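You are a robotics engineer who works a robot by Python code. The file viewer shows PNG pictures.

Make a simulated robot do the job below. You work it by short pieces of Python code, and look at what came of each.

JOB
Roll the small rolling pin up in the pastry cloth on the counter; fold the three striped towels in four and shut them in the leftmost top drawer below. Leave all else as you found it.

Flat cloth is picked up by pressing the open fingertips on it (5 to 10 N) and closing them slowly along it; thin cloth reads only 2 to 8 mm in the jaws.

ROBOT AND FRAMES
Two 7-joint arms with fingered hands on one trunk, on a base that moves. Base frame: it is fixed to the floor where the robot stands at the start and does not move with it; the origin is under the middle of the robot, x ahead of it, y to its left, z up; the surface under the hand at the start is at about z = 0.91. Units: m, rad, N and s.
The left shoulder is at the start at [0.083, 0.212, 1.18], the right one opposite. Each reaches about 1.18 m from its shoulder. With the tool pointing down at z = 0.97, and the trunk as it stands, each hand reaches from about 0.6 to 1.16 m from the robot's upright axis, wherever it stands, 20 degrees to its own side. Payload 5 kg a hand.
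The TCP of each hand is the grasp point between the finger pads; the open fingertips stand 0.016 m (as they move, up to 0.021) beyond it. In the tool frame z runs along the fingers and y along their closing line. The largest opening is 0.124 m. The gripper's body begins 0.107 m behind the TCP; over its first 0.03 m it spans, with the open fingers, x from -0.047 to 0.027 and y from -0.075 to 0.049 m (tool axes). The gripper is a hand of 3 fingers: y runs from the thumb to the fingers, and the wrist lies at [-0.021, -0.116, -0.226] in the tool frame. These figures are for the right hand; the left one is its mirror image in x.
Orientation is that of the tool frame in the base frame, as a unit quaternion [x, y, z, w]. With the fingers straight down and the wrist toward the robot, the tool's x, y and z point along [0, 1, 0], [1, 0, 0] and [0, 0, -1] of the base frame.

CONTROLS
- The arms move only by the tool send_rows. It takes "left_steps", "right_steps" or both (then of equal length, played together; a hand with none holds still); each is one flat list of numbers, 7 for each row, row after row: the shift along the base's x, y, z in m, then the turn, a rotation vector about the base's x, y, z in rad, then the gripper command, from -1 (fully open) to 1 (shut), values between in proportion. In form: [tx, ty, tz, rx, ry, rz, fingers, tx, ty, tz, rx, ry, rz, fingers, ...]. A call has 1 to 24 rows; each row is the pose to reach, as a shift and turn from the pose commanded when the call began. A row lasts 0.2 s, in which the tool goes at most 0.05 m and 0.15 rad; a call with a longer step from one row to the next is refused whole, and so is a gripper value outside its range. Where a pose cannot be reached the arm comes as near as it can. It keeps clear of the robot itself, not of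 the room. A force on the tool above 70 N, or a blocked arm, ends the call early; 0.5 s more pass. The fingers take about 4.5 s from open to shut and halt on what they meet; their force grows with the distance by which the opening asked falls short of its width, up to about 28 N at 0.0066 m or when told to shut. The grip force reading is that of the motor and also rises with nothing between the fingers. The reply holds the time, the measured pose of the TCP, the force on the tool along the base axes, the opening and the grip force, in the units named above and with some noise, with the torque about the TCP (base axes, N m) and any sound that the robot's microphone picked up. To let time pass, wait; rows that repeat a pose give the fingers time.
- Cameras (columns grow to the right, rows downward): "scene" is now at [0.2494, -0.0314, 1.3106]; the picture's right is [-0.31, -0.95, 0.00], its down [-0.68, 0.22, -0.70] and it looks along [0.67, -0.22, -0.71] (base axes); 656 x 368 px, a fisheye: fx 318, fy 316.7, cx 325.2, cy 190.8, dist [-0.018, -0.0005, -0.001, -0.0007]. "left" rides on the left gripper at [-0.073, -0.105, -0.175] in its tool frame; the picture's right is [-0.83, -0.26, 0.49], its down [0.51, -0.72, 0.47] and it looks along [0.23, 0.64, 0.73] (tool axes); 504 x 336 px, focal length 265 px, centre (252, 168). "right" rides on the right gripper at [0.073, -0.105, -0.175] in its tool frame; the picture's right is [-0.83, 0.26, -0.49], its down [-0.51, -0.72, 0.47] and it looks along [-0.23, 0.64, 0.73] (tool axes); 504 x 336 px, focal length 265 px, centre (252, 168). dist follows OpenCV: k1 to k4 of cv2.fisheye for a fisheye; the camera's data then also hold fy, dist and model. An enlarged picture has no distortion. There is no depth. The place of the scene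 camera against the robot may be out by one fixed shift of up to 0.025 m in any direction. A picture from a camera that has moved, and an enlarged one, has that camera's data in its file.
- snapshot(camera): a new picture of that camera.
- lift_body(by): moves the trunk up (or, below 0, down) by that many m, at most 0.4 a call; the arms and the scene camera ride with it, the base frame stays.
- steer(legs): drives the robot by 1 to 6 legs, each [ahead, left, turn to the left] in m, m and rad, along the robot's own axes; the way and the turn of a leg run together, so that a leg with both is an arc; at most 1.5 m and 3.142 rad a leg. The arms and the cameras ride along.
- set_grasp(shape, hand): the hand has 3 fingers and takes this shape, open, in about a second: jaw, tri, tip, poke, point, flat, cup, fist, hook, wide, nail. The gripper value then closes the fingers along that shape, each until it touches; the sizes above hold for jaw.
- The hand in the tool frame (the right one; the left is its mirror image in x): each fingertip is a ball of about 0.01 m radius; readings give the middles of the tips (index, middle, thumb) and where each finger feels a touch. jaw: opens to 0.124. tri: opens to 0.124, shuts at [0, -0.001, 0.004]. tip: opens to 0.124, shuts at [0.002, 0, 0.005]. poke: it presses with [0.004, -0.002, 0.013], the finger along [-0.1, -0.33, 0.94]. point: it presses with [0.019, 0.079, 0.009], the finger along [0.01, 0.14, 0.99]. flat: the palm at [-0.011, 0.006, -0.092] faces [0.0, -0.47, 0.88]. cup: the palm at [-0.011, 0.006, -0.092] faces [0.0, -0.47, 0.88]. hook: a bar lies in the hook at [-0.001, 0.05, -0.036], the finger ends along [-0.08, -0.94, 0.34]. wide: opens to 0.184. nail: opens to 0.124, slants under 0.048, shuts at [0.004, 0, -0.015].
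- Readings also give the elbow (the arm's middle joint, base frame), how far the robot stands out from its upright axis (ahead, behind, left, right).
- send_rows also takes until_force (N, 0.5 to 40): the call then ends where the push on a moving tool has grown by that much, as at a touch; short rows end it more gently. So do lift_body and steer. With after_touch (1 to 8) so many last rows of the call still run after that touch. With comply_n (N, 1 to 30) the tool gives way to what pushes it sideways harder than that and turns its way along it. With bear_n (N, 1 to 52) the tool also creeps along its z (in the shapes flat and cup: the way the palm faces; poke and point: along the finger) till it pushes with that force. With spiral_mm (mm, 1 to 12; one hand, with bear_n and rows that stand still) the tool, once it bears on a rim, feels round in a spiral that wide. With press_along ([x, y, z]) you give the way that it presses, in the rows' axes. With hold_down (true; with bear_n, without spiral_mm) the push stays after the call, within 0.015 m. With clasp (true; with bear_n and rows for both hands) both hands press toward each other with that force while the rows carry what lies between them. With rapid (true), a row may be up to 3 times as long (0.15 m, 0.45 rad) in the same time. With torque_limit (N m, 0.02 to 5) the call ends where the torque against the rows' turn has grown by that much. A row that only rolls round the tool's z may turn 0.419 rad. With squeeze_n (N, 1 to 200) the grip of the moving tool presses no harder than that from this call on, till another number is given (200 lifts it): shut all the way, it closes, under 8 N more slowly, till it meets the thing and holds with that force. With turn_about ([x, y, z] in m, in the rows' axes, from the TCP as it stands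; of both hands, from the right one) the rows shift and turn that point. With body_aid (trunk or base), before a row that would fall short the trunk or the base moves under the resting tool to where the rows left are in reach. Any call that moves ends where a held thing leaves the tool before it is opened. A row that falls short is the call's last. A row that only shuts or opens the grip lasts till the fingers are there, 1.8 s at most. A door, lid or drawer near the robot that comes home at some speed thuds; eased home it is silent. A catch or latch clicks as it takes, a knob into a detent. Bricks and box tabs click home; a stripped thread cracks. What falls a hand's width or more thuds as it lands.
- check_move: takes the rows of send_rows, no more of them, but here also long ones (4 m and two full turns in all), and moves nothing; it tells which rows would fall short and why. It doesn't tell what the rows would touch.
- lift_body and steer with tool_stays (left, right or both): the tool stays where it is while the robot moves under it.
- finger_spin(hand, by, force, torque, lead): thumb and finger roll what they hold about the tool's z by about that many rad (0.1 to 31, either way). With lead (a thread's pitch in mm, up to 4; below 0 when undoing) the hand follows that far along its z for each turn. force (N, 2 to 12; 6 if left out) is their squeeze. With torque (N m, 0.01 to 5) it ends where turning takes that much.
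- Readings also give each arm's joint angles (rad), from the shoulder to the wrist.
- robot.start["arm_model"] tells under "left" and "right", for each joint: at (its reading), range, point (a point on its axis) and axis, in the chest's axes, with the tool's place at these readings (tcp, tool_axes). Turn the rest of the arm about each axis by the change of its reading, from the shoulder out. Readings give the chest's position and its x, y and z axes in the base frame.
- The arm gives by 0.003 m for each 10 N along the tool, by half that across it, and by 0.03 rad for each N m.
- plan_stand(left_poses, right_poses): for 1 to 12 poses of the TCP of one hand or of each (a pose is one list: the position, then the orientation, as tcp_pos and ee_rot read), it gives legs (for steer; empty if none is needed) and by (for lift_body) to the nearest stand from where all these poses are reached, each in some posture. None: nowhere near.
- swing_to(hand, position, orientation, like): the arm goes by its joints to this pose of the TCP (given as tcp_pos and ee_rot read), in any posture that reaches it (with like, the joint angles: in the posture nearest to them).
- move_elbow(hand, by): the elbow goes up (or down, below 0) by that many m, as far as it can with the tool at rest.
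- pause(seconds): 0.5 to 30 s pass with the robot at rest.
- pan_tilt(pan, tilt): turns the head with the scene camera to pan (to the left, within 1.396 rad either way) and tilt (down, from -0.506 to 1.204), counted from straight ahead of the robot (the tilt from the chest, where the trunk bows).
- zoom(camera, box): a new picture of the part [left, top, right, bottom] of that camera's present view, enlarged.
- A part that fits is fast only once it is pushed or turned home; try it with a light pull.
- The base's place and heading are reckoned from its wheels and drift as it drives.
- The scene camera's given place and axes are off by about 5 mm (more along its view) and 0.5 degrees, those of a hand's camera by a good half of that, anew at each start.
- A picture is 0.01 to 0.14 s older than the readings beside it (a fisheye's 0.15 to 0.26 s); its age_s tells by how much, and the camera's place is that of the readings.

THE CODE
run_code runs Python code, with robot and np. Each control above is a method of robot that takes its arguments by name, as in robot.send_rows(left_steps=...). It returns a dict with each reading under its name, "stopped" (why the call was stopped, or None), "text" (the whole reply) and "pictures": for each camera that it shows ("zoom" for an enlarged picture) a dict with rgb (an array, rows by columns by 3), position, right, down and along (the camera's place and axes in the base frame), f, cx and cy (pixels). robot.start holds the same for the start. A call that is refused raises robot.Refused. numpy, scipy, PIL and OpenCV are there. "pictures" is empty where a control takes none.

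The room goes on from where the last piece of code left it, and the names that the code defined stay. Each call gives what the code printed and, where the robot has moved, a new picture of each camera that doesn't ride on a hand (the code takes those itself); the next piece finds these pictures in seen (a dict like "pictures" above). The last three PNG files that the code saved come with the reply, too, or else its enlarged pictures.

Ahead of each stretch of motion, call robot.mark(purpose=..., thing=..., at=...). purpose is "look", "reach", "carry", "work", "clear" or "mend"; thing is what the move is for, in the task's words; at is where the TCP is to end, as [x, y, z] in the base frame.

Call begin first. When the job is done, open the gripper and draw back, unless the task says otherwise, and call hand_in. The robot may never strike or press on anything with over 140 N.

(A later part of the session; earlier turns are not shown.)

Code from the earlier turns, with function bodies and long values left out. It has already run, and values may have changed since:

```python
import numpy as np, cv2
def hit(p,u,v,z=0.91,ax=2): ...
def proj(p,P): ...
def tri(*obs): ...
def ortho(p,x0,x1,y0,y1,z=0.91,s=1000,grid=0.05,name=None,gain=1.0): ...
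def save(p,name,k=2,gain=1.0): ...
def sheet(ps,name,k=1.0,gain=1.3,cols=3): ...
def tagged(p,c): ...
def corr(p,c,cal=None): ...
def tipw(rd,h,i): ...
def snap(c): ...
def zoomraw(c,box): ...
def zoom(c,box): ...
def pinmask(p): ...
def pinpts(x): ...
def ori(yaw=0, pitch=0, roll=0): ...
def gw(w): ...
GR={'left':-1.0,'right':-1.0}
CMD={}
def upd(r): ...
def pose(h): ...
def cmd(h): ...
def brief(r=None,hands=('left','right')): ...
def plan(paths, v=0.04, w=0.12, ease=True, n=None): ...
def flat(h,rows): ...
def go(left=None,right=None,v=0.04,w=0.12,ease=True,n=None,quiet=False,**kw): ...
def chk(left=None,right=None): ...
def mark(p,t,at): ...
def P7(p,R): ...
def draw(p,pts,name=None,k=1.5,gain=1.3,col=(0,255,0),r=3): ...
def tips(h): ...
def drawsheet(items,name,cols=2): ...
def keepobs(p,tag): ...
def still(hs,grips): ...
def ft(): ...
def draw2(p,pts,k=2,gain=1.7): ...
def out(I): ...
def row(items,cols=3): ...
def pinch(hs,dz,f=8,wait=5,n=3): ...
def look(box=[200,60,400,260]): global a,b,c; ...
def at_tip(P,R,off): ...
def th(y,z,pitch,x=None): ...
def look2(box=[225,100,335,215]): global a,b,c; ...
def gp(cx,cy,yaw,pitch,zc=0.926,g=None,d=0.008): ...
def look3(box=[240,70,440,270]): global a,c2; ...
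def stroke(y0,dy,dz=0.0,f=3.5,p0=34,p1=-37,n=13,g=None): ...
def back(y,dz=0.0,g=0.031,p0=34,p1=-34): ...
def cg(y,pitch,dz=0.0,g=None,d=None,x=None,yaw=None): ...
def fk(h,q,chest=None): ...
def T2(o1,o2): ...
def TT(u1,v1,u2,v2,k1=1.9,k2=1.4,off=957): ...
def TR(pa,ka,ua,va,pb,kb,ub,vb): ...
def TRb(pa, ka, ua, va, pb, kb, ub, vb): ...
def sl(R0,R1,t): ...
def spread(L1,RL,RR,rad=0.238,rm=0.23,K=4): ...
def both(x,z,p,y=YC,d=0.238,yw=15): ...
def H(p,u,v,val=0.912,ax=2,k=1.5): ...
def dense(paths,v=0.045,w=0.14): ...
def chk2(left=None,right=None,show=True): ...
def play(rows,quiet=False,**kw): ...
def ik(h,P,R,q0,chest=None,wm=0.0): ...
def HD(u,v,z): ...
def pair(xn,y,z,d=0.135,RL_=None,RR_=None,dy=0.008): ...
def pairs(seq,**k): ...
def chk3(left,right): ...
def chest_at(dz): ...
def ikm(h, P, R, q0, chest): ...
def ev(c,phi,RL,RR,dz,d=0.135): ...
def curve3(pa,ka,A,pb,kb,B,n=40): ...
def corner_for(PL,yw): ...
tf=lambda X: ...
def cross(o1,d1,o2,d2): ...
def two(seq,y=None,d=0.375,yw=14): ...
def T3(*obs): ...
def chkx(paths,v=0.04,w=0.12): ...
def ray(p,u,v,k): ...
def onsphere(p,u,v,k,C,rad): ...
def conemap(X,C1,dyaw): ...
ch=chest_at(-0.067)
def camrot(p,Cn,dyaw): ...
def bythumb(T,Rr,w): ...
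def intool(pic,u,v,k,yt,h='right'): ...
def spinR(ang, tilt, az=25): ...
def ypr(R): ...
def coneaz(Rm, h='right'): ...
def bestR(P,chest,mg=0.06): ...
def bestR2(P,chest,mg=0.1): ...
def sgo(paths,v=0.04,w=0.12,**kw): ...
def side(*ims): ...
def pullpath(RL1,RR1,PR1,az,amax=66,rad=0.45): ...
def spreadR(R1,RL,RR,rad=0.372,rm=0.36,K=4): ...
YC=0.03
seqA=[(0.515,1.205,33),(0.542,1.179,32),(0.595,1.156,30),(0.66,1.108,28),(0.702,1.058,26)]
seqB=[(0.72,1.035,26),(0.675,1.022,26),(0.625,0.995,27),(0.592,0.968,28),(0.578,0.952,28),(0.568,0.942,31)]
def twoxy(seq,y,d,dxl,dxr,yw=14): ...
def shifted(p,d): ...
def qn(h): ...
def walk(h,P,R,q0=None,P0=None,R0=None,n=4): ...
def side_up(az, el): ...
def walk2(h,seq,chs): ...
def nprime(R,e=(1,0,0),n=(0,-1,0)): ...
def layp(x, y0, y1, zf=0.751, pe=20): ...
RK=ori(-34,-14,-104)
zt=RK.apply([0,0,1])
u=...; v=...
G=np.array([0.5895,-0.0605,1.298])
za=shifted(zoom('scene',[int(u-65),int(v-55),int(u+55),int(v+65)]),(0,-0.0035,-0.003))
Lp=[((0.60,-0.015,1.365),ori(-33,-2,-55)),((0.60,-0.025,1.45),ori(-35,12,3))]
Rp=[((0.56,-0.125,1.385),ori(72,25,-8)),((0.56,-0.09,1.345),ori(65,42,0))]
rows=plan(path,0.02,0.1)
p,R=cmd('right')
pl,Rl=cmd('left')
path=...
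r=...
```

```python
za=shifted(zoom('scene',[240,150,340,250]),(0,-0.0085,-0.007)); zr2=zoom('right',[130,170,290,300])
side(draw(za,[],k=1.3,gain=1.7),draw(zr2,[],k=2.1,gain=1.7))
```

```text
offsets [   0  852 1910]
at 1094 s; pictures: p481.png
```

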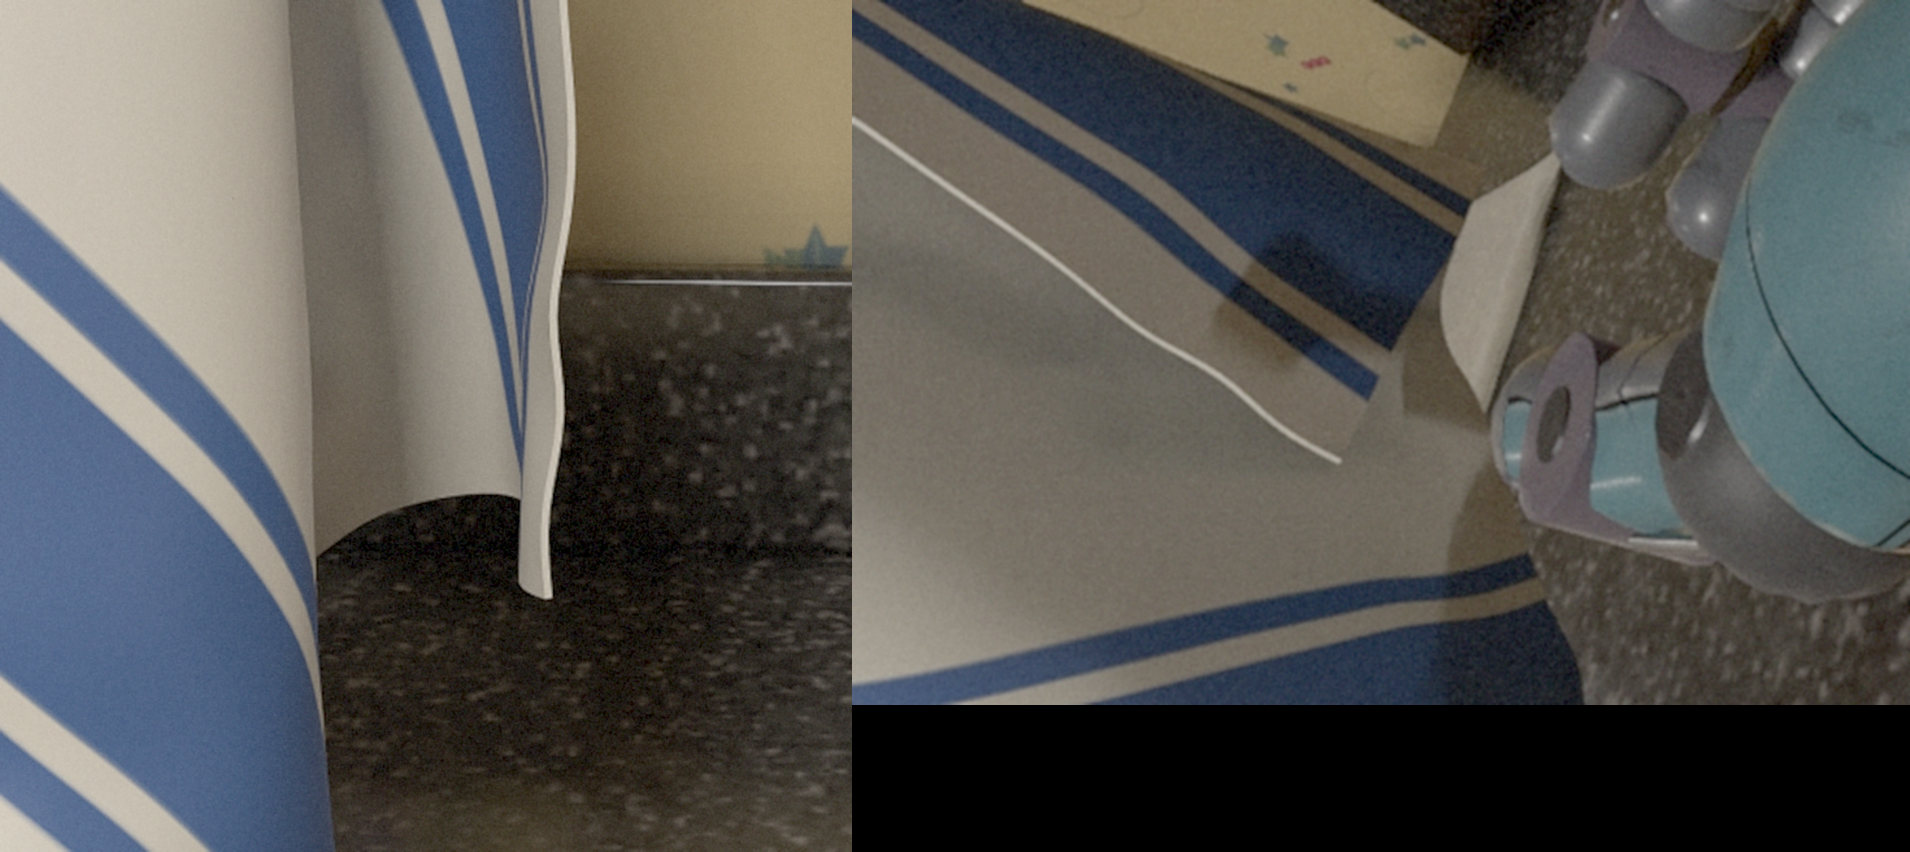

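```python
o=852
K=TR(za,1.3,550,599,zr2,2.1,1340-o,462); print('Cd',K)
print(TR(za,1.3,520,580,zr2,2.1,1368-o,402))
print('edge');e=curve3(za,1.3,[(548,520),(560,410),(557,300),(572,160)],zr2,2.1,[(1340-o,462),(1270-o,420),(1220-o,375),(1140-o,330),(1050-o,258),(852-o,118)])
print('hem');curve3(za,1.3,[(510,496),(450,496),(380,515),(320,553)],zr2,2.1,[(1455-o,240),(1470-o,205),(1480-o,172),(1450-o,250),(1442-o,310),(1455-o,360),(1485-o,415),(1510-o,520),(1535-o,560)])
for P in [(0.59,-0.02,1.49),(0.59,0.02,1.49),(0.54,0.0,1.49)]:
  for pt,rl in [(18,10),(24,0),(24,-10)]:
    print(' L',P,pt,rl,walk2('left',[(P,ori(yw,pt,rl)) for yw in (-20,-10,0,10)],ch))
for P in [(0.62,-0.075,1.125),(0.62,-0.04,1.125),(0.575,-0.055,1.125)]:
  for pt,rl in [(0,82),(0,72),(12,82)]:
    print(' R',P,pt,rl,walk2('right',[(P,ori(yw,pt,rl)) for yw in (-15,-25,-35,-45)],ch))
```

```text
Cd (array([ 0.5733, -0.0898,  1.1131]), array([0.0016, 0.0016]))
(array([ 0.5884, -0.0841,  1.11  ]), array([0.0016, 0.0016]))
edge
(548, 520) [ 0.5743 -0.0894  1.1272] [0.0004 0.0004]
(560, 410) [ 0.5774 -0.0913  1.1446] [0. 0.]
(557, 300) [ 0.579  -0.091   1.1617] [0.0001 0.0001]
(572, 160) [ 0.5826 -0.0934  1.1833] [0.0005 0.0005]
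hem
(510, 496) [ 0.6508 -0.0778  1.1011] [0.0007 0.0007]
(450, 496) [ 0.6578 -0.066   1.0975] [0.0015 0.0015]
(380, 515) [ 0.6659 -0.0516  1.0912] [0.0007 0.0007]
(320, 553) [ 0.6627 -0.0401  1.0855] [0.0001 0.0001]
 L (0.59, -0.02, 1.49) 18 10 [(0.0, 0.06, 2), (0.0, 0.01, 2), (0.016, 0.0, 2), (0.037, 0.0, 2)]
 L (0.59, -0.02, 1.49) 24 0 [(0.0, 0.15, 2), (0.0, 0.11, 2), (0.0, 0.06, 2), (0.001, 0.0, 2)]
 L (0.59, -0.02, 1.49) 24 -10 [(0.0, 0.2, 2), (0.0, 0.17, 2), (0.0, 0.13, 2), (0.0, 0.07, 2)]
 L (0.59, 0.02, 1.49) 18 10 [(0.0, 0.12, 2), (0.0, 0.08, 2), (0.0, 0.02, 2), (0.012, 0.0, 2)]
 L (0.59, 0.02, 1.49) 24 0 [(0.0, 0.21, 2), (0.0, 0.17, 2), (0.0, 0.12, 2), (0.0, 0.07, 2)]
 L (0.59, 0.02, 1.49) 24 -10 [(0.0, 0.26, 2), (0.0, 0.23, 2), (0.0, 0.19, 2), (0.0, 0.14, 2)]
 L (0.54, 0.0, 1.49) 18 10 [(0.0, 0.13, 2), (0.0, 0.08, 2), (0.0, 0.02, 2), (0.012, 0.0, 2)]
 L (0.54, 0.0, 1.49) 24 0 [(0.0, 0.22, 2), (0.0, 0.18, 2), (0.0, 0.12, 2), (0.0, 0.06, 2)]
 L (0.54, 0.0, 1.49) 24 -10 [(0.0, 0.27, 2), (0.0, 0.24, 2), (0.0, 0.2, 2), (0.0, 0.14, 2)]
 R (0.62, -0.075, 1.125) 0 82 [(0.0, 0.06, 5), (0.024, 0.0, 5), (0.062, 0.0, 5), (0.072, 0.0, 1)]
 R (0.62, -0.075, 1.125) 0 72 [(0.008, 0.0, 5), (0.048, 0.0, 2), (0.087, 0.0, 2), (0.126, 0.0, 2)]
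 R (0.62, -0.075, 1.125) 12 82 [(0.0, 0.13, 5), (0.007, 0.0, 5), (0.042, 0.0, 5), (0.039, 0.0, 1)]
 R (0.62, -0.04, 1.125) 0 82 [(0.0, 0.0, 5), (0.038, 0.0, 5), (0.075, 0.0, 2), (0.071, 0.0, 1)]
 R (0.62, -0.04, 1.125) 0 72 [(0.024, 0.0, 2), (0.063, 0.0, 2), (0.101, 0.0, 2), (0.139, 0.0, 2)]
 R (0.62, -0.04, 1.125) 12 82 [(0.0, 0.05, 5), (0.019, 0.0, 5), (0.042, 0.0, 1), (0.037, 0.0, 1)]
 R (0.575, -0.055, 1.125) 0 82 [(0.0, 0.0, 5), (0.036, 0.0, 5), (0.072, 0.0, 2), (0.068, 0.0, 1)]
 R (0.575, -0.055, 1.125) 0 72 [(0.02, 0.0, 2), (0.059, 0.0, 2), (0.098, 0.0, 2), (0.136, 0.0, 2)]
 R (0.575, -0.055, 1.125) 12 82 [(0.0, 0.06, 5), (0.018, 0.0, 2), (0.04, 0.0, 1), (0.035, 0.0, 1)]
at 1094 s; pictures: none, as the robot has not moved
```

```python
RK=ori(-8,0,84)
path=dict(left=[((0.56,-0.015,1.49),ori(8,24,-4),None)],right=[((0.595,-0.155,1.132),RK,gw(0.022))])
if chkx(path,v=0.012,w=0.05):
    mark('reach','blue towel corner',(0.60,-0.06,1.135))
    r=go(**path,v=0.012,w=0.05)
    upd(robot.pause(seconds=6))
    za=shifted(zoom('scene',[240,150,350,255]),(0,-0.0085,-0.007)); zr2=zoom('right',[130,170,290,300])
    side(draw(za,[pose('right')[0]],k=1.3,gain=1.7),draw(zr2,[],k=2.1,gain=1.7))
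```

```text
19 OK
t 1097.9 stopped: None
  left [ 0.5597 -0.0143  1.4895] ypr [ 8.  23.8 -3.8] F [-0.3, 0.7, -0.2] w 0.0 ff 28.3 elb [0.231, 0.3651, 1.4438]
  right [ 0.5948 -0.1559  1.1271] ypr [-7.9 -0.3 84.2] F [-0.5, 0.7, 0.2] w 0.0232 ff 0.1 elb [0.214, -0.7091, 1.2782]
   > left joints allow a turn about the tool's z of: [1.745, -0.175]
   > right joints allow a turn about the tool's z of: [2.618, -5.585]
offsets [   0  852 1910]
at 1104 s; pictures: scene, p482.png
```

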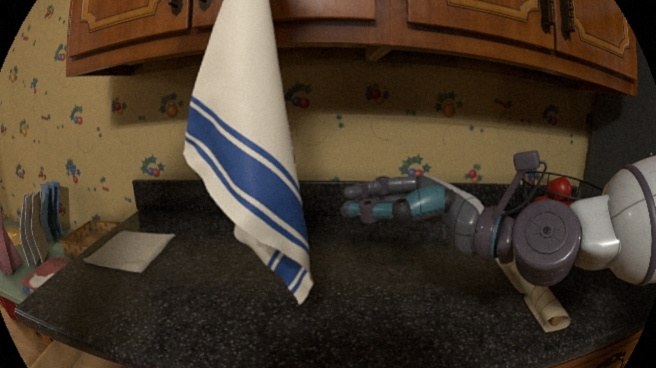

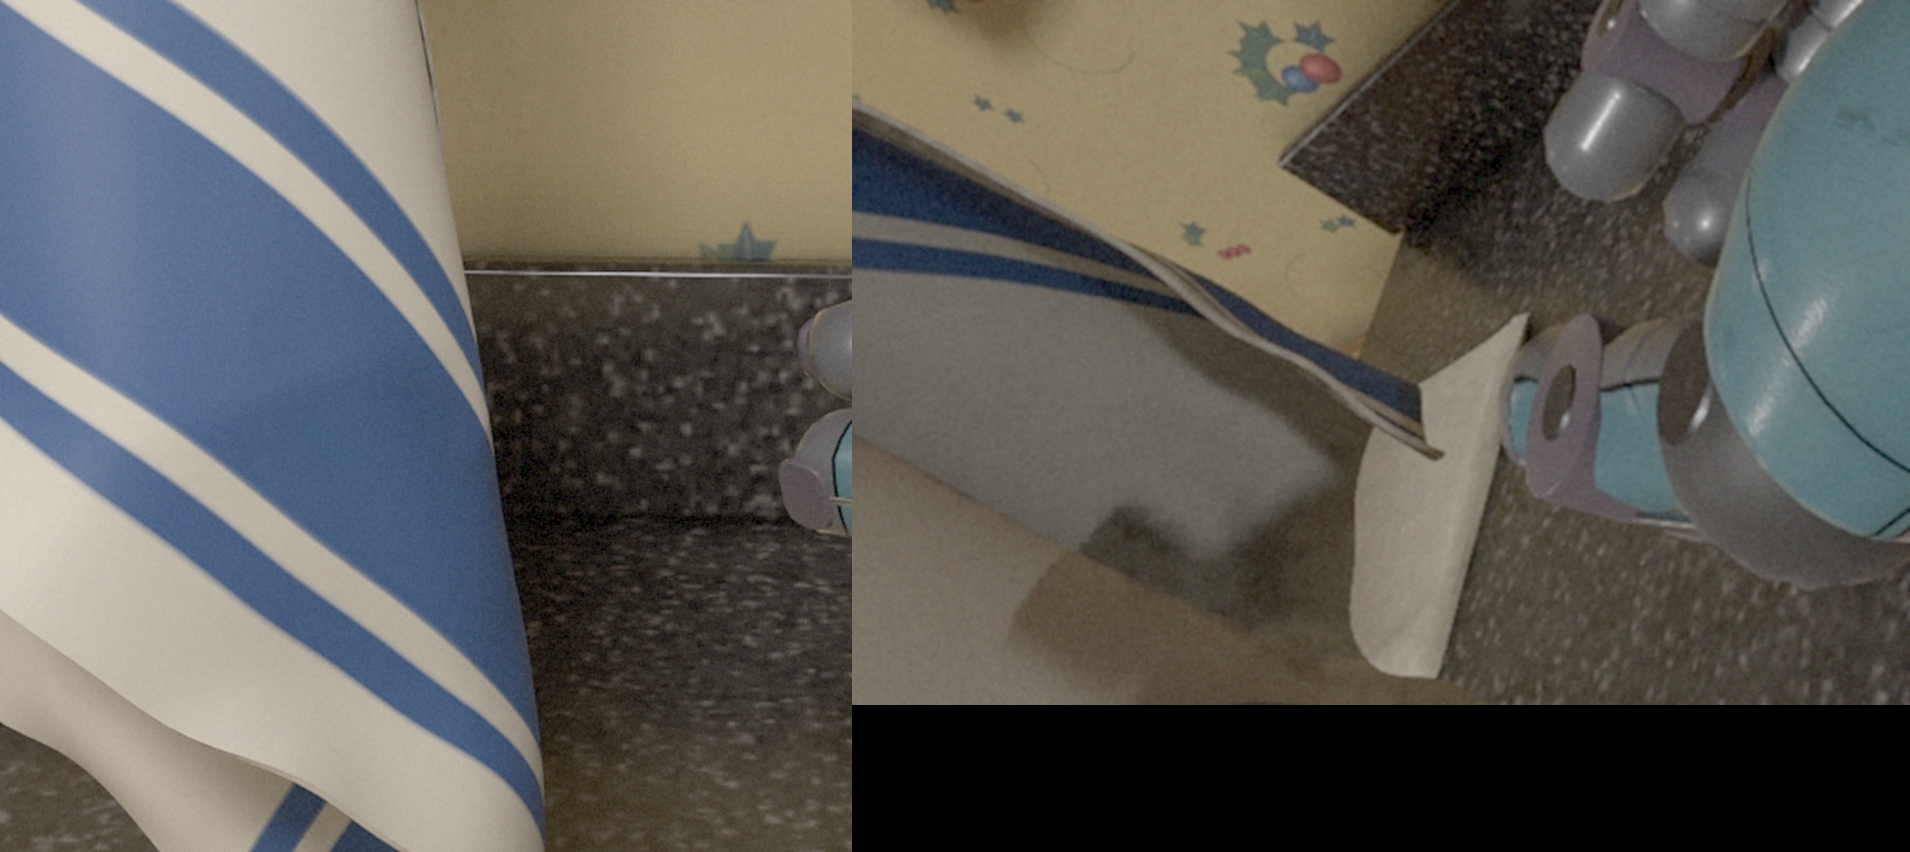

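```python
o=852
Kz=[H(zr2,1441-o,455,z,2,2.1) for z in (1.106,1.110,1.114,1.118)]; print(Kz,[round(float(np.linalg.norm(k-pose('left')[0])),4) for k in Kz], np.linalg.norm(K[0]-np.array([0.5899,-0.02,1.4901])))
l_=snap('left'); ul,vl=proj(l_,Kz[2]); print(ul,vl)
zl=zoom('left',[int(ul-75),int(min(vl-50,236)),int(min(ul+75,504)),int(min(vl+50,336))]); zr2=zoom('right',[130,170,290,300])
side(draw(zl,Kz,k=1.8,gain=1.3),draw(zr2,Kz,k=2.1,gain=1.7))
```

```text
[array([ 0.6069, -0.0619,  1.106 ]), array([ 0.602 , -0.0705,  1.11  ]), array([ 0.597 , -0.0791,  1.114 ]), array([ 0.592 , -0.0877,  1.118 ])] [0.3894, 0.386, 0.3829, 0.3801] 0.3837663351572152
423.27113889301756 363.82755251248057
offsets [   0  907 1965]
at 1104 s; pictures: p483.png
```

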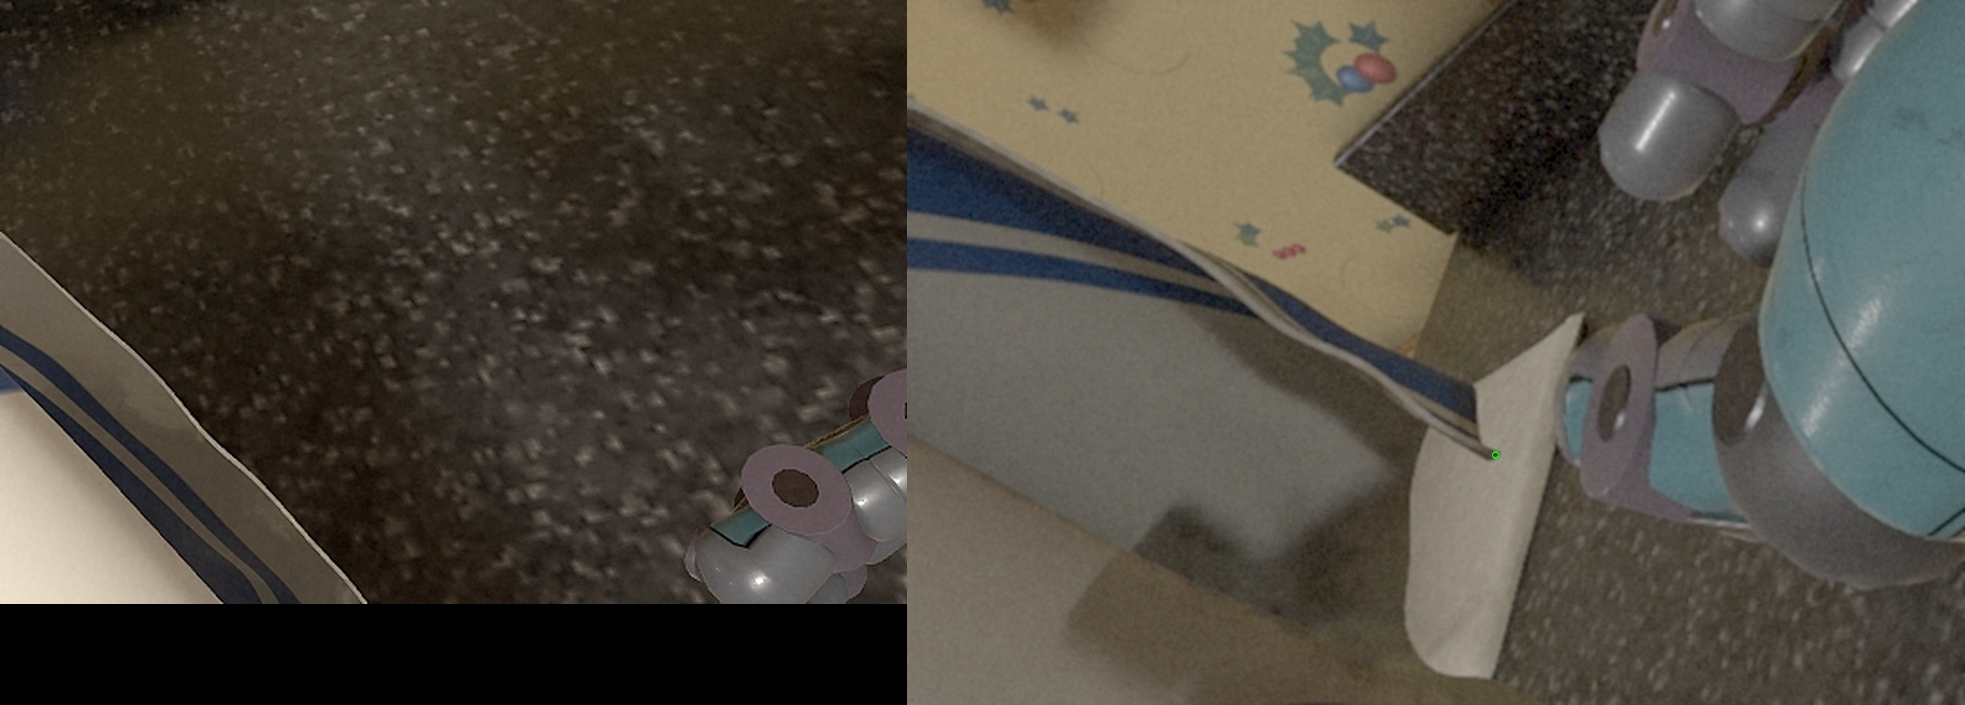

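```python
o=907
edgeR=[(1495-o,455),(1420-o,412),(1360-o,358),(1290-o,325),(1185-o,245),(1050-o,172),(907-o,102)]
curve3(zl,1.8,[(366,602),(290,512),(205,435),(120,342)],zr2,2.1,edgeR)
curve3(za,1.3,[(440,125),(430,50),(423,5)],zr2,2.1,edgeR)
print([H(za,u,v,0.60,0,1.3) for u,v in [(490,440),(505,520),(520,590)]])
```

```text
(366, 602) [ 0.6034 -0.0789  1.1842] [0.0001 0.0001]
(290, 512) [ 0.6056 -0.0734  1.2215] [0. 0.]
(205, 435) [ 0.615  -0.0622  1.2344] [0.0031 0.0031]
(120, 342) [ 0.6304 -0.0489  1.2386] [0.0102 0.0102]
(440, 125) [ 0.6041 -0.0781  1.184 ] [0.0001 0.0001]
(430, 50) [ 0.6049 -0.0766  1.1964] [0.0005 0.0005]
(423, 5) [ 0.6053 -0.0756  1.2046] [0.0001 0.0001]
[array([ 0.6   , -0.086 ,  1.1271]), array([ 0.6   , -0.0885,  1.1116]), array([ 0.6   , -0.091 ,  1.0978])]
at 1104 s; pictures: none, as the robot has not moved
```

```python
za=shifted(zoom('scene',[220,160,370,315]),(0,-0.0085,-0.007)); zr2=zoom('right',[20,160,290,336])
side(draw(za,[pose('right')[0]],k=1.3,gain=1.7),draw(zr2,[],k=2.1,gain=1.7))
```

```text
offsets [   0  852 1910]
at 1104 s; pictures: p484.png
```

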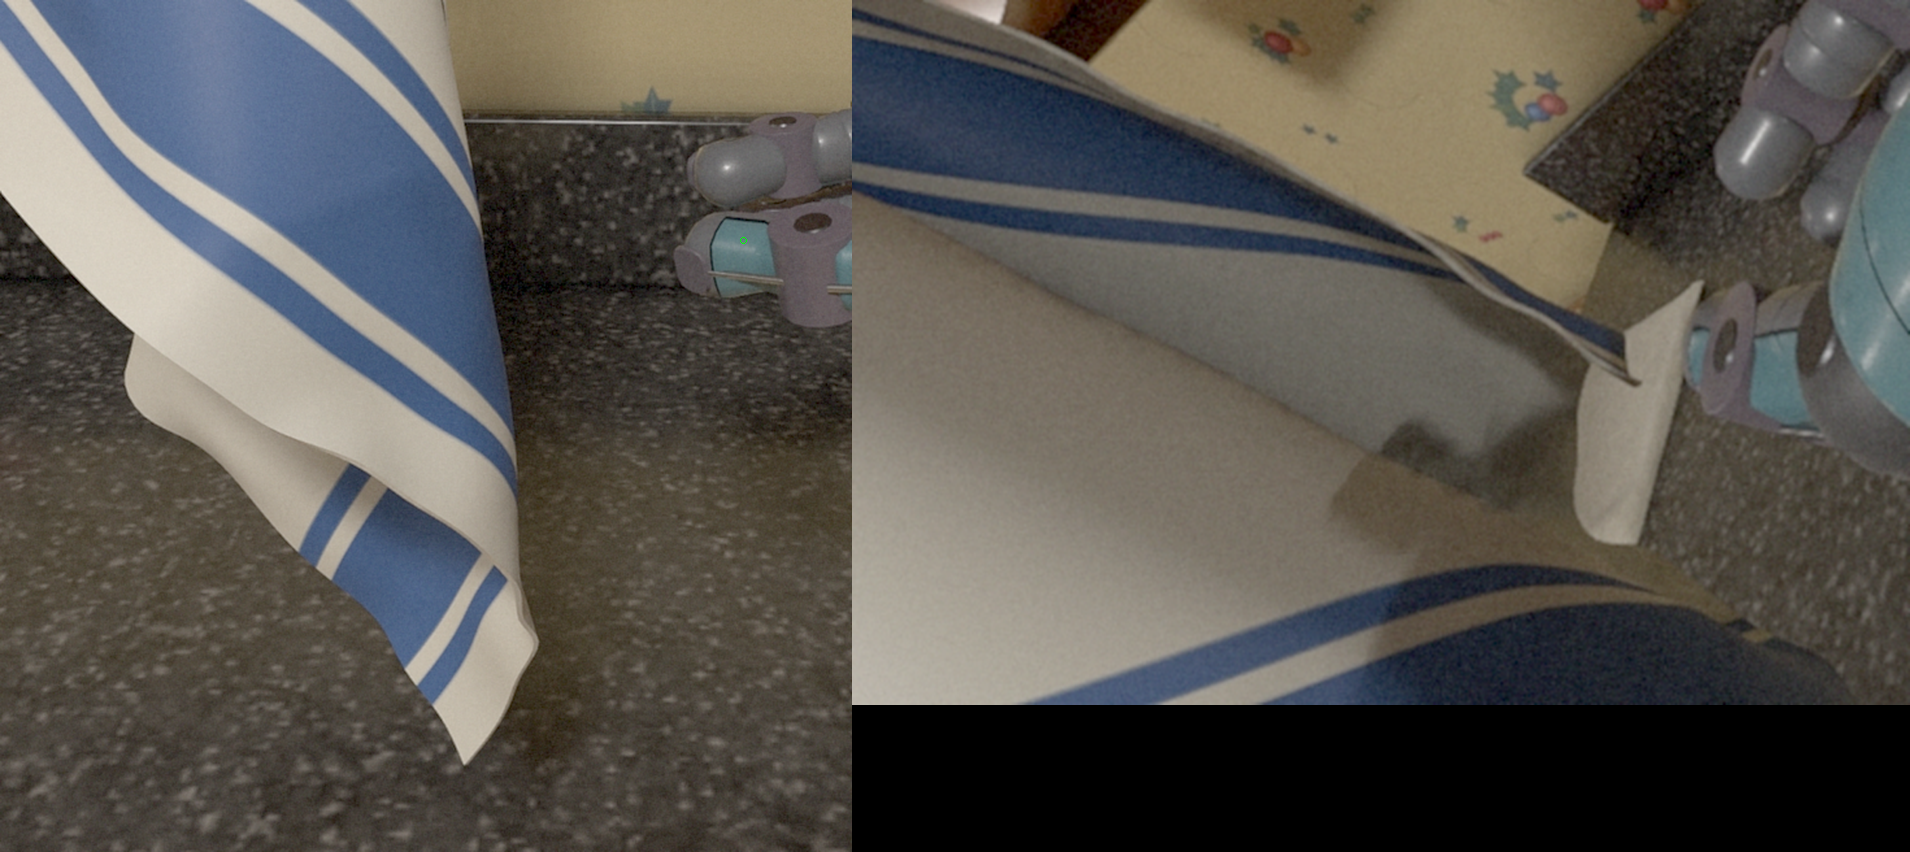

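```python
o=852
curve3(za,1.3,[(400,70),(430,105),(455,145),(468,175)],zr2,2.1,[(1015-o,703),(1200-o,640),(1380-o,587),(1480-o,566),(1560-o,568),(1650-o,590)])
print([H(zr2,u-o,v,z,2,2.1) for (u,v) in [(1400,465),(1550,520)] for z in (1.15,1.135,1.12)])
```

```text
(400, 70) [ 0.5006 -0.0774  1.1981] [0.0002 0.0002]
(430, 105) [ 0.5068 -0.0824  1.1894] [0. 0.]
(455, 145) [ 0.515  -0.0866  1.1783] [0.0002 0.0002]
(468, 175) [ 0.5208 -0.0887  1.1699] [0.0001 0.0001]
[array([ 0.5728, -0.0303,  1.15  ]), array([0.596 , 0.0296, 1.135 ]), array([0.6192, 0.0895, 1.12  ]), array([ 0.5336, -0.1377,  1.15  ]), array([ 0.5482, -0.1013,  1.135 ]), array([ 0.5629, -0.0648,  1.12  ])]
at 1104 s; pictures: none, as the robot has not moved
```

```python
RK=ori(-5,0,84); dz=np.array([0,0,0.0045]); G=np.array([0.605,-0.065,1.134])
path=dict(right=[(np.array([0.596,-0.11,1.134])+dz,RK,None),(G+dz,RK,None)])
if chkx(path,v=0.014):
    r=go(**path,v=0.014)
    za=shifted(zoom('scene',[240,150,350,255]),(0,-0.0085,-0.007)); zr2=zoom('right',[150,150,310,280]); zl=zoom('left',[330,236,480,336])
    side(draw(za,[pose('right')[0]],k=0.8,gain=1.7),draw(zr2,[pose('right')[0]]+tips('right'),k=1.7,gain=1.9),draw(zl,[],k=1.1,gain=1.3))
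```

```text
8 OK
t 1105.9 stopped: None
  right [ 0.6057 -0.0652  1.1338] ypr [-5.2  0.1 84.2] F [-0.3, 0.5, 0.3] w 0.0232 ff 0.0 elb [0.285, -0.637, 1.3229]
   > right joints allow a turn about the tool's z of: [2.618, -5.585]
offsets [   0  524 1380 1934]
at 1106 s; pictures: scene, p485.png
```

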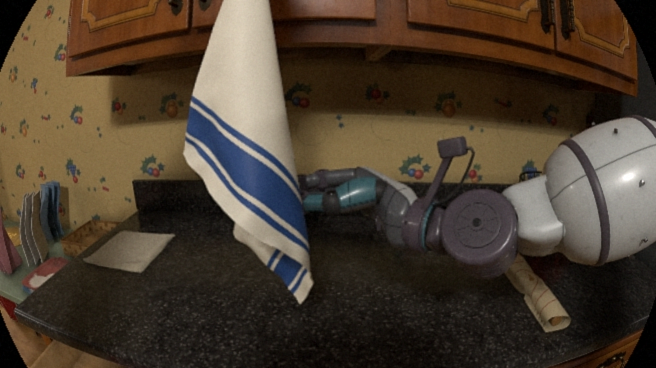

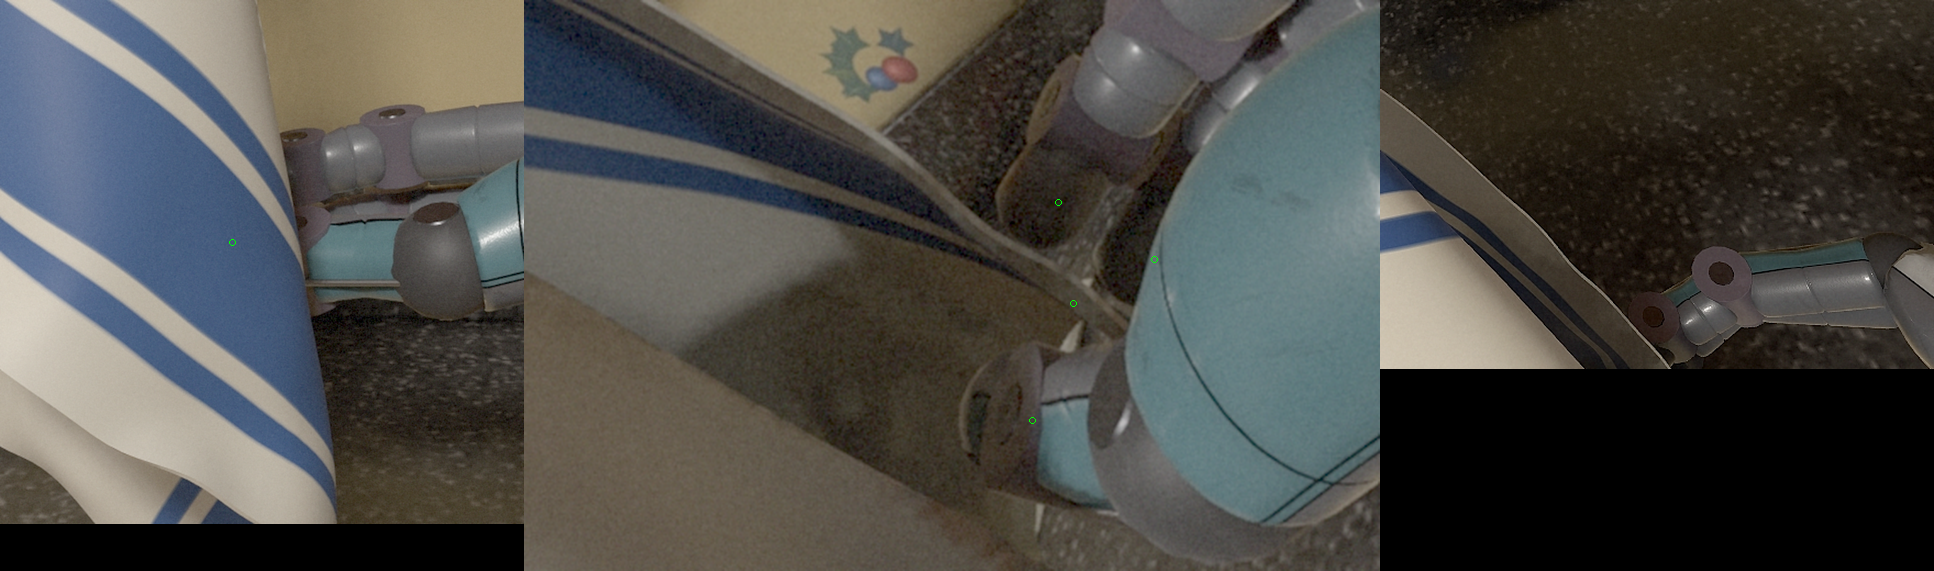

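```python
CMD.clear(); p,R=cmd('right'); q=p+np.array([0.002,0.003,0])
r=play(dict(right=[(q,R,GR['right']),(q,R,1.0),(q,R,1.0)]))
zr2=zoom('right',[150,150,310,280]); out(draw(zr2,[],k=1.5,gain=1.9))
print(np.linalg.norm(pose('left')[0]-pose('right')[0]))
if r['right_finger_force']>20:
    l,rr=spread((0.505,YC+0.18,1.24),ori(-14,35),ori(14,35),rad=0.36,rm=0.345)
    path=dict(left=l,right=rr)
    if chkx(path,v=0.03,w=0.1):
        mark('work','blue towel: spread for folding',(0.505,YC+0.18,1.24))
        r=sgo(path,v=0.03,w=0.1)
        upd(robot.pan_tilt(pan=0,tilt=0.65))
        zs2=zoom('scene',[60,0,400,220])
        side(draw(zs2,[],k=1.2,gain=1.6),draw(snap('left'),[],k=1.15),draw(snap('right'),[],k=1.15))
```

```text
t 1108.0 stopped: None
  right [ 0.6075 -0.0632  1.133 ] ypr [-5.2  0.1 84.2] F [-0.1, 0.8, 0.4] w 0.0 ff 28.1 elb [0.288, -0.635, 1.3229]
   > right joints allow a turn about the tool's z of: [2.618, -5.585]
0.36305751610454234
18 [('right', '10, 11, 12, 13, 14, 15, 16, 17, 18 ', 'joint 2, 5 at its end (1 is at the shoulder); short by 0.006 m and 0.052 rad')]
at 1108 s; pictures: scene, p486.png
```

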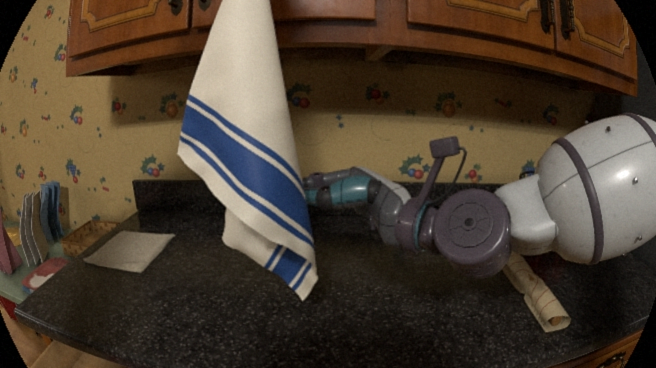

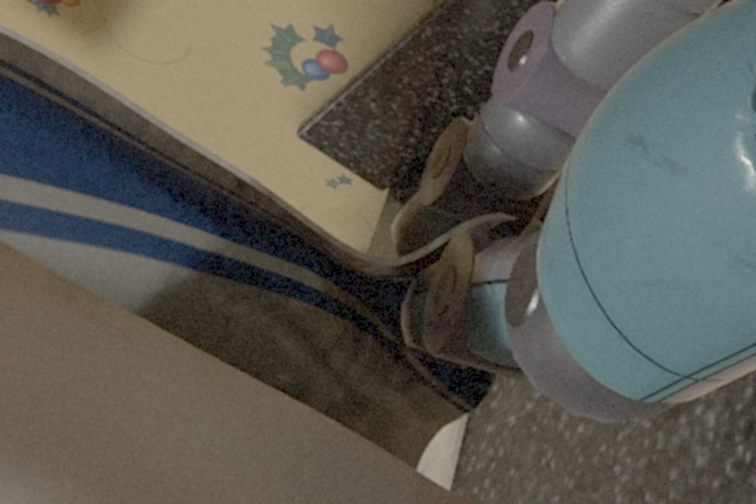

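```python
print(qn('right'),qn('left'))
L0,RL0=cmd('left'); R0,RR0=cmd('right')
def mk(Rs,dy=0.0,z1=1.24):
    l,rr=spread((0.505,YC+0.18,z1),ori(-14,35),ori(14,35),rad=0.36,rm=0.345)
    l=[(np.array(p)+[0,dy*b,0],R,g) for (p,R,g),b in zip(l,(0.7,1,0.8,0))]
    rr=[(np.array(p)+[0,dy*b,0],ori(*o),g) for (p,R,g),o,b in zip(rr,Rs,(0.7,1,0.8,0))]
    return dict(left=l,right=rr)
variants={'a':[(15,5,65),(25,15,42),(22,26,20),(14,35,0)],'b':[(20,-8,62),(30,0,35),(25,18,12),(14,35,0)],'c':[(5,20,75),(12,35,55),(14,40,28),(14,35,0)],'d':[(25,10,70),(35,25,45),(28,35,20),(14,35,0)]}
for k,v in variants.items():
    for dy in (0,-0.05):
        print(k,dy,end=' '); chkx(mk(v,dy),v=0.03,w=0.1)
```

```text
[-0.229  2.349  0.775  2.238  2.623  0.51   0.827] [ 0.016  2.51   1.592  1.709  1.466 -1.607  1.182]
a 0 22 OK
a -0.05 22 OK
b 0 25 OK
b -0.05 25 OK
c 0 21 [('right', '16, 17, 18, 19, 20, 21 ', 'joint 2, 5 at its end (1 is at the shoulder); short by 0.006 m and 0.052 rad')]
c -0.05 21 OK
d 0 25 OK
d -0.05 25 OK
at 1109 s; pictures: scene
```

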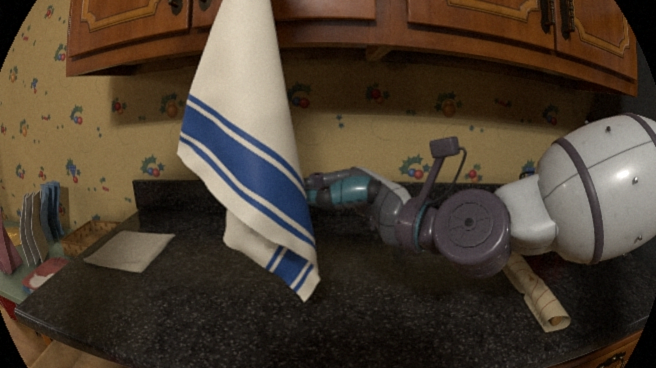

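```python
path=mk(variants['a'],-0.03)
if chkx(path,v=0.03,w=0.1):
    mark('work','blue towel: spread for folding',(0.505,YC+0.18,1.24))
    r=sgo(path,v=0.03,w=0.1)
    upd(robot.pan_tilt(pan=0,tilt=0.65))
    zs2=zoom('scene',[60,0,400,220])
    side(draw(zs2,[],k=1.2,gain=1.6),draw(snap('left'),[],k=1.15),draw(snap('right'),[],k=1.15))
```

```text
22 OK
t 1114.7 stopped: None
  left [0.5048 0.2099 1.2413] ypr [-13.7  35.3  -0.2] F [-0.7, 0.6, -0.1] w 0.0 ff 27.9 elb [0.046, 0.5871, 1.1461]
  right [ 0.5041 -0.1503  1.2402] ypr [13.7 34.9  0. ] F [-0.5, 0.4, 0.2] w 0.0 ff 28.5 elb [0.179, -0.6509, 1.3991]
   > left joints allow a turn about the tool's z of: [3.665, -2.094]
   > right joints allow a turn about the tool's z of: [1.047, -2.967]
offsets [   0  787 1366 1945]
at 1116 s; pictures: scene, p487.png
```

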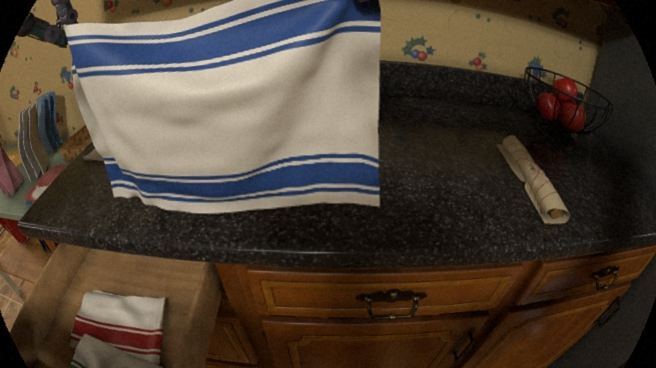

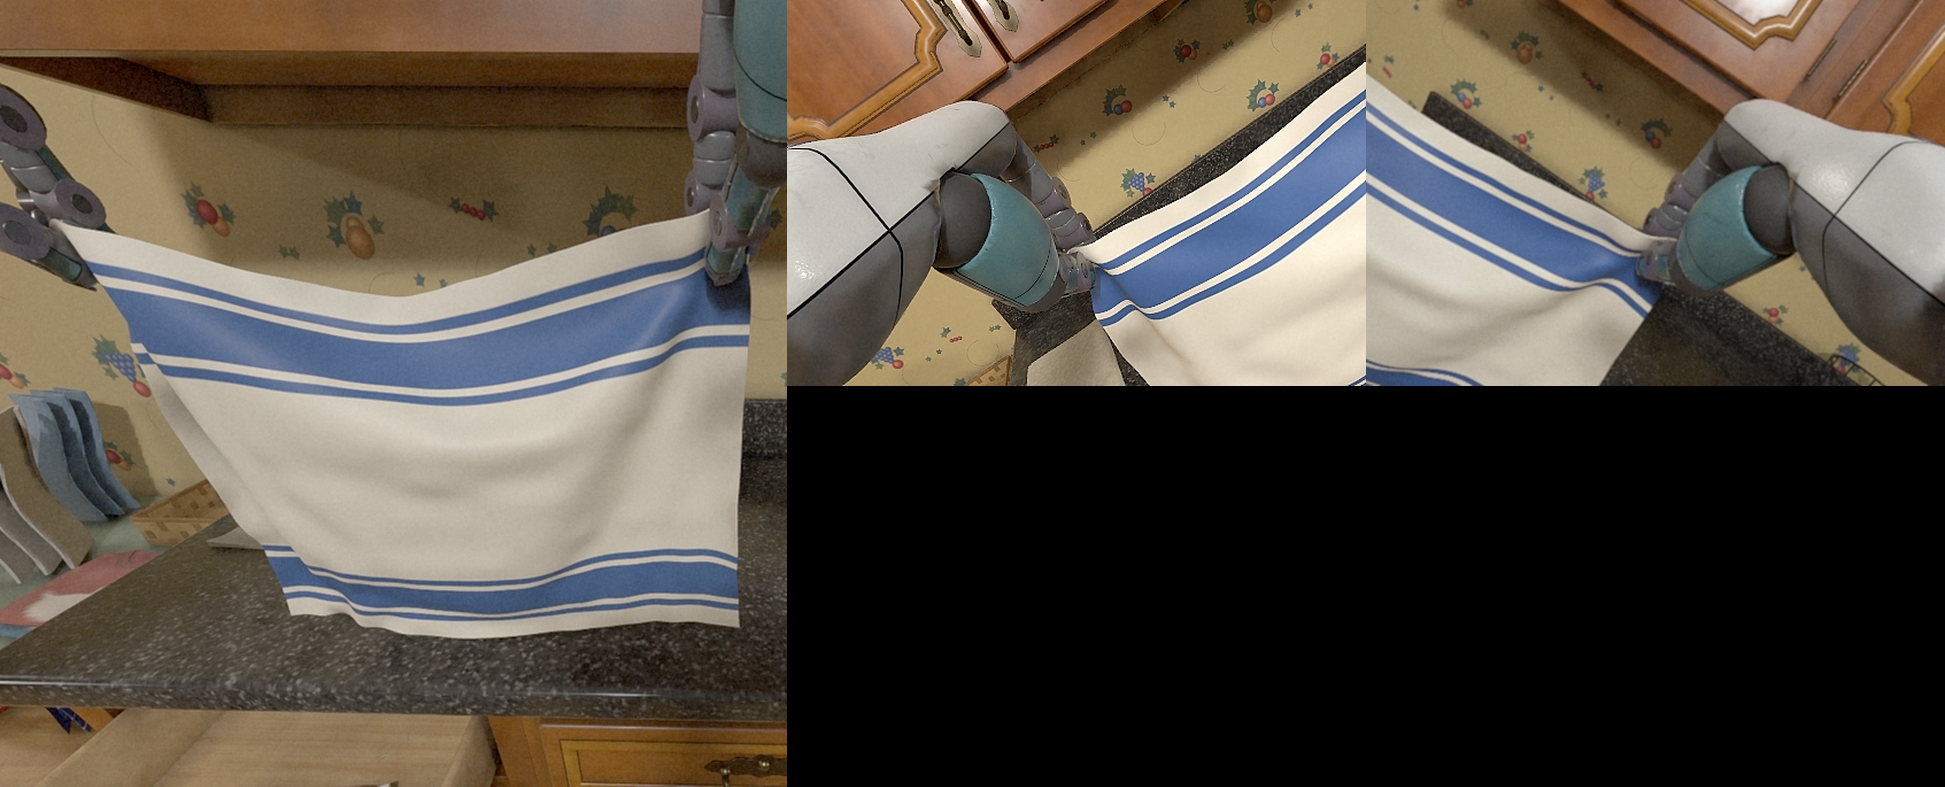

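```python
def twob(seq,y,d,dxl=0,dxr=0,rl=18,dzr=0.0,yl=-14,yr=14):
    return dict(left=[((x+dxl,y+d/2,z),ori(yl,p,rl),None) for x,z,p in seq],right=[((x+dxr,y-d/2,z+dzr),ori(yr,p),None) for x,z,p in seq])
st=twob([(0.505,1.232,35)],YC,0.367,dzr=-0.006)
allp=twob([(0.505,1.232,35)]+seqA+seqB,YC,0.37,dzr=0)
if chkx(allp,v=0.02):
    r=go(**st,v=0.01,w=0.06)
    zs2=zoom('scene',[60,0,400,220])
    side(draw(zs2,[],k=1.2,gain=1.6),draw(snap('left'),[],k=1.15),draw(snap('right'),[],k=1.15))
```

```text
31 OK
t 1121.2 stopped: None
  left [0.5039 0.2141 1.233 ] ypr [-14.   35.1  17.6] F [-0.4, 0.6, 0.0] w 0.0 ff 28.1 elb [0.0769, 0.579, 1.179]
  right [ 0.5044 -0.154   1.2251] ypr [13.7 34.9  0. ] F [-0.3, 0.4, 0.0] w 0.0 ff 27.2 elb [0.1821, -0.6539, 1.3931]
   > left joints allow a turn about the tool's z of: [4.014, -1.92]
   > right joints allow a turn about the tool's z of: [1.047, -3.142]
offsets [   0  787 1366 1945]
at 1122 s; pictures: scene, p488.png
```

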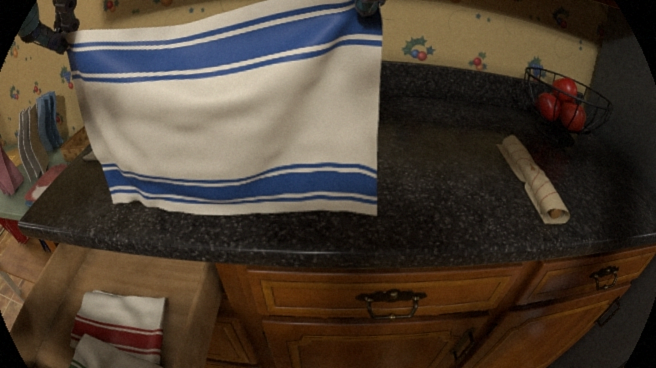

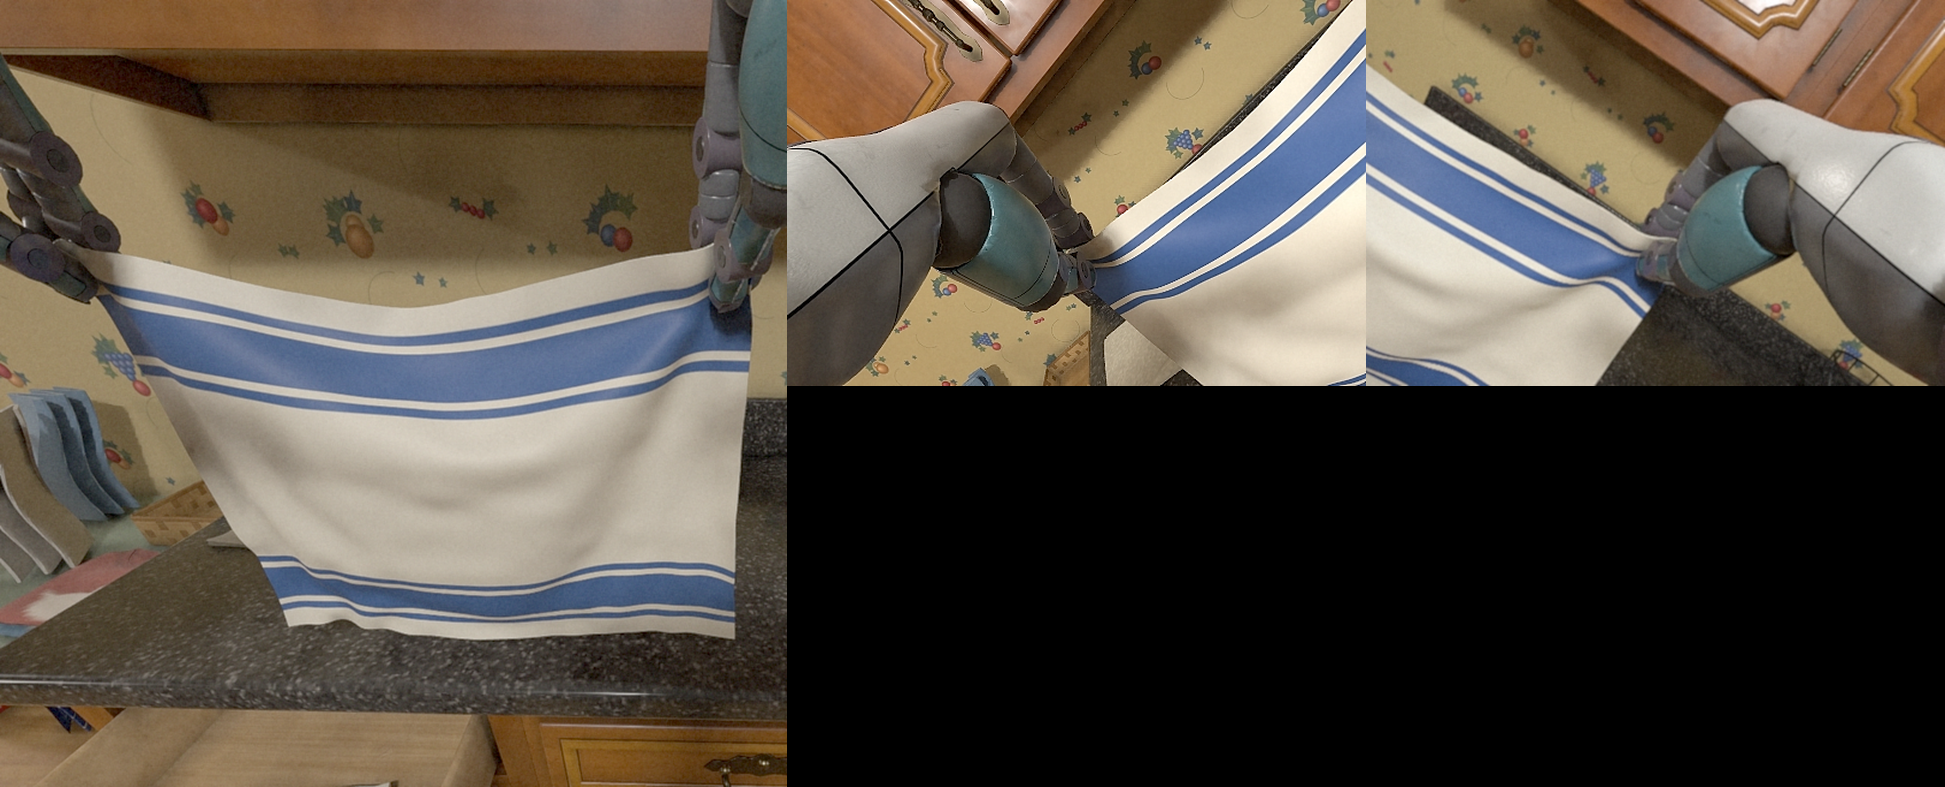

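```python
pa=twob(seqA,YC,0.372,dzr=-0.007)
if chkx(pa,v=0.018):
    mark('work','blue towel: first fold',pa['right'][-1][0])
    r=go(**pa,v=0.018)
    zs2=zoom('scene',[80,40,400,260])
    side(draw(zs2,[],k=1.2,gain=1.6),ortho(zs2,0.46,0.80,-0.25,0.30,z=0.911,s=1500,gain=1.5))
```

```text
18 OK
t 1125.6 stopped: None
  left [0.7019 0.2164 1.0591] ypr [-14.1  26.4  17.9] F [-0.5, 0.7, 0.1] w 0.0 ff 27.5 elb [0.1952, 0.5441, 1.1832]
  right [ 0.7015 -0.156   1.0506] ypr [14.  25.8  0.2] F [-0.2, 0.3, 0.0] w 0.0 ff 28.1 elb [0.316, -0.6059, 1.324]
   > left joints allow a turn about the tool's z of: [3.665, -2.094]
   > right joints allow a turn about the tool's z of: [0.873, -0.698]
offsets [   0  787 1613]
at 1126 s; pictures: scene, p489.png
```

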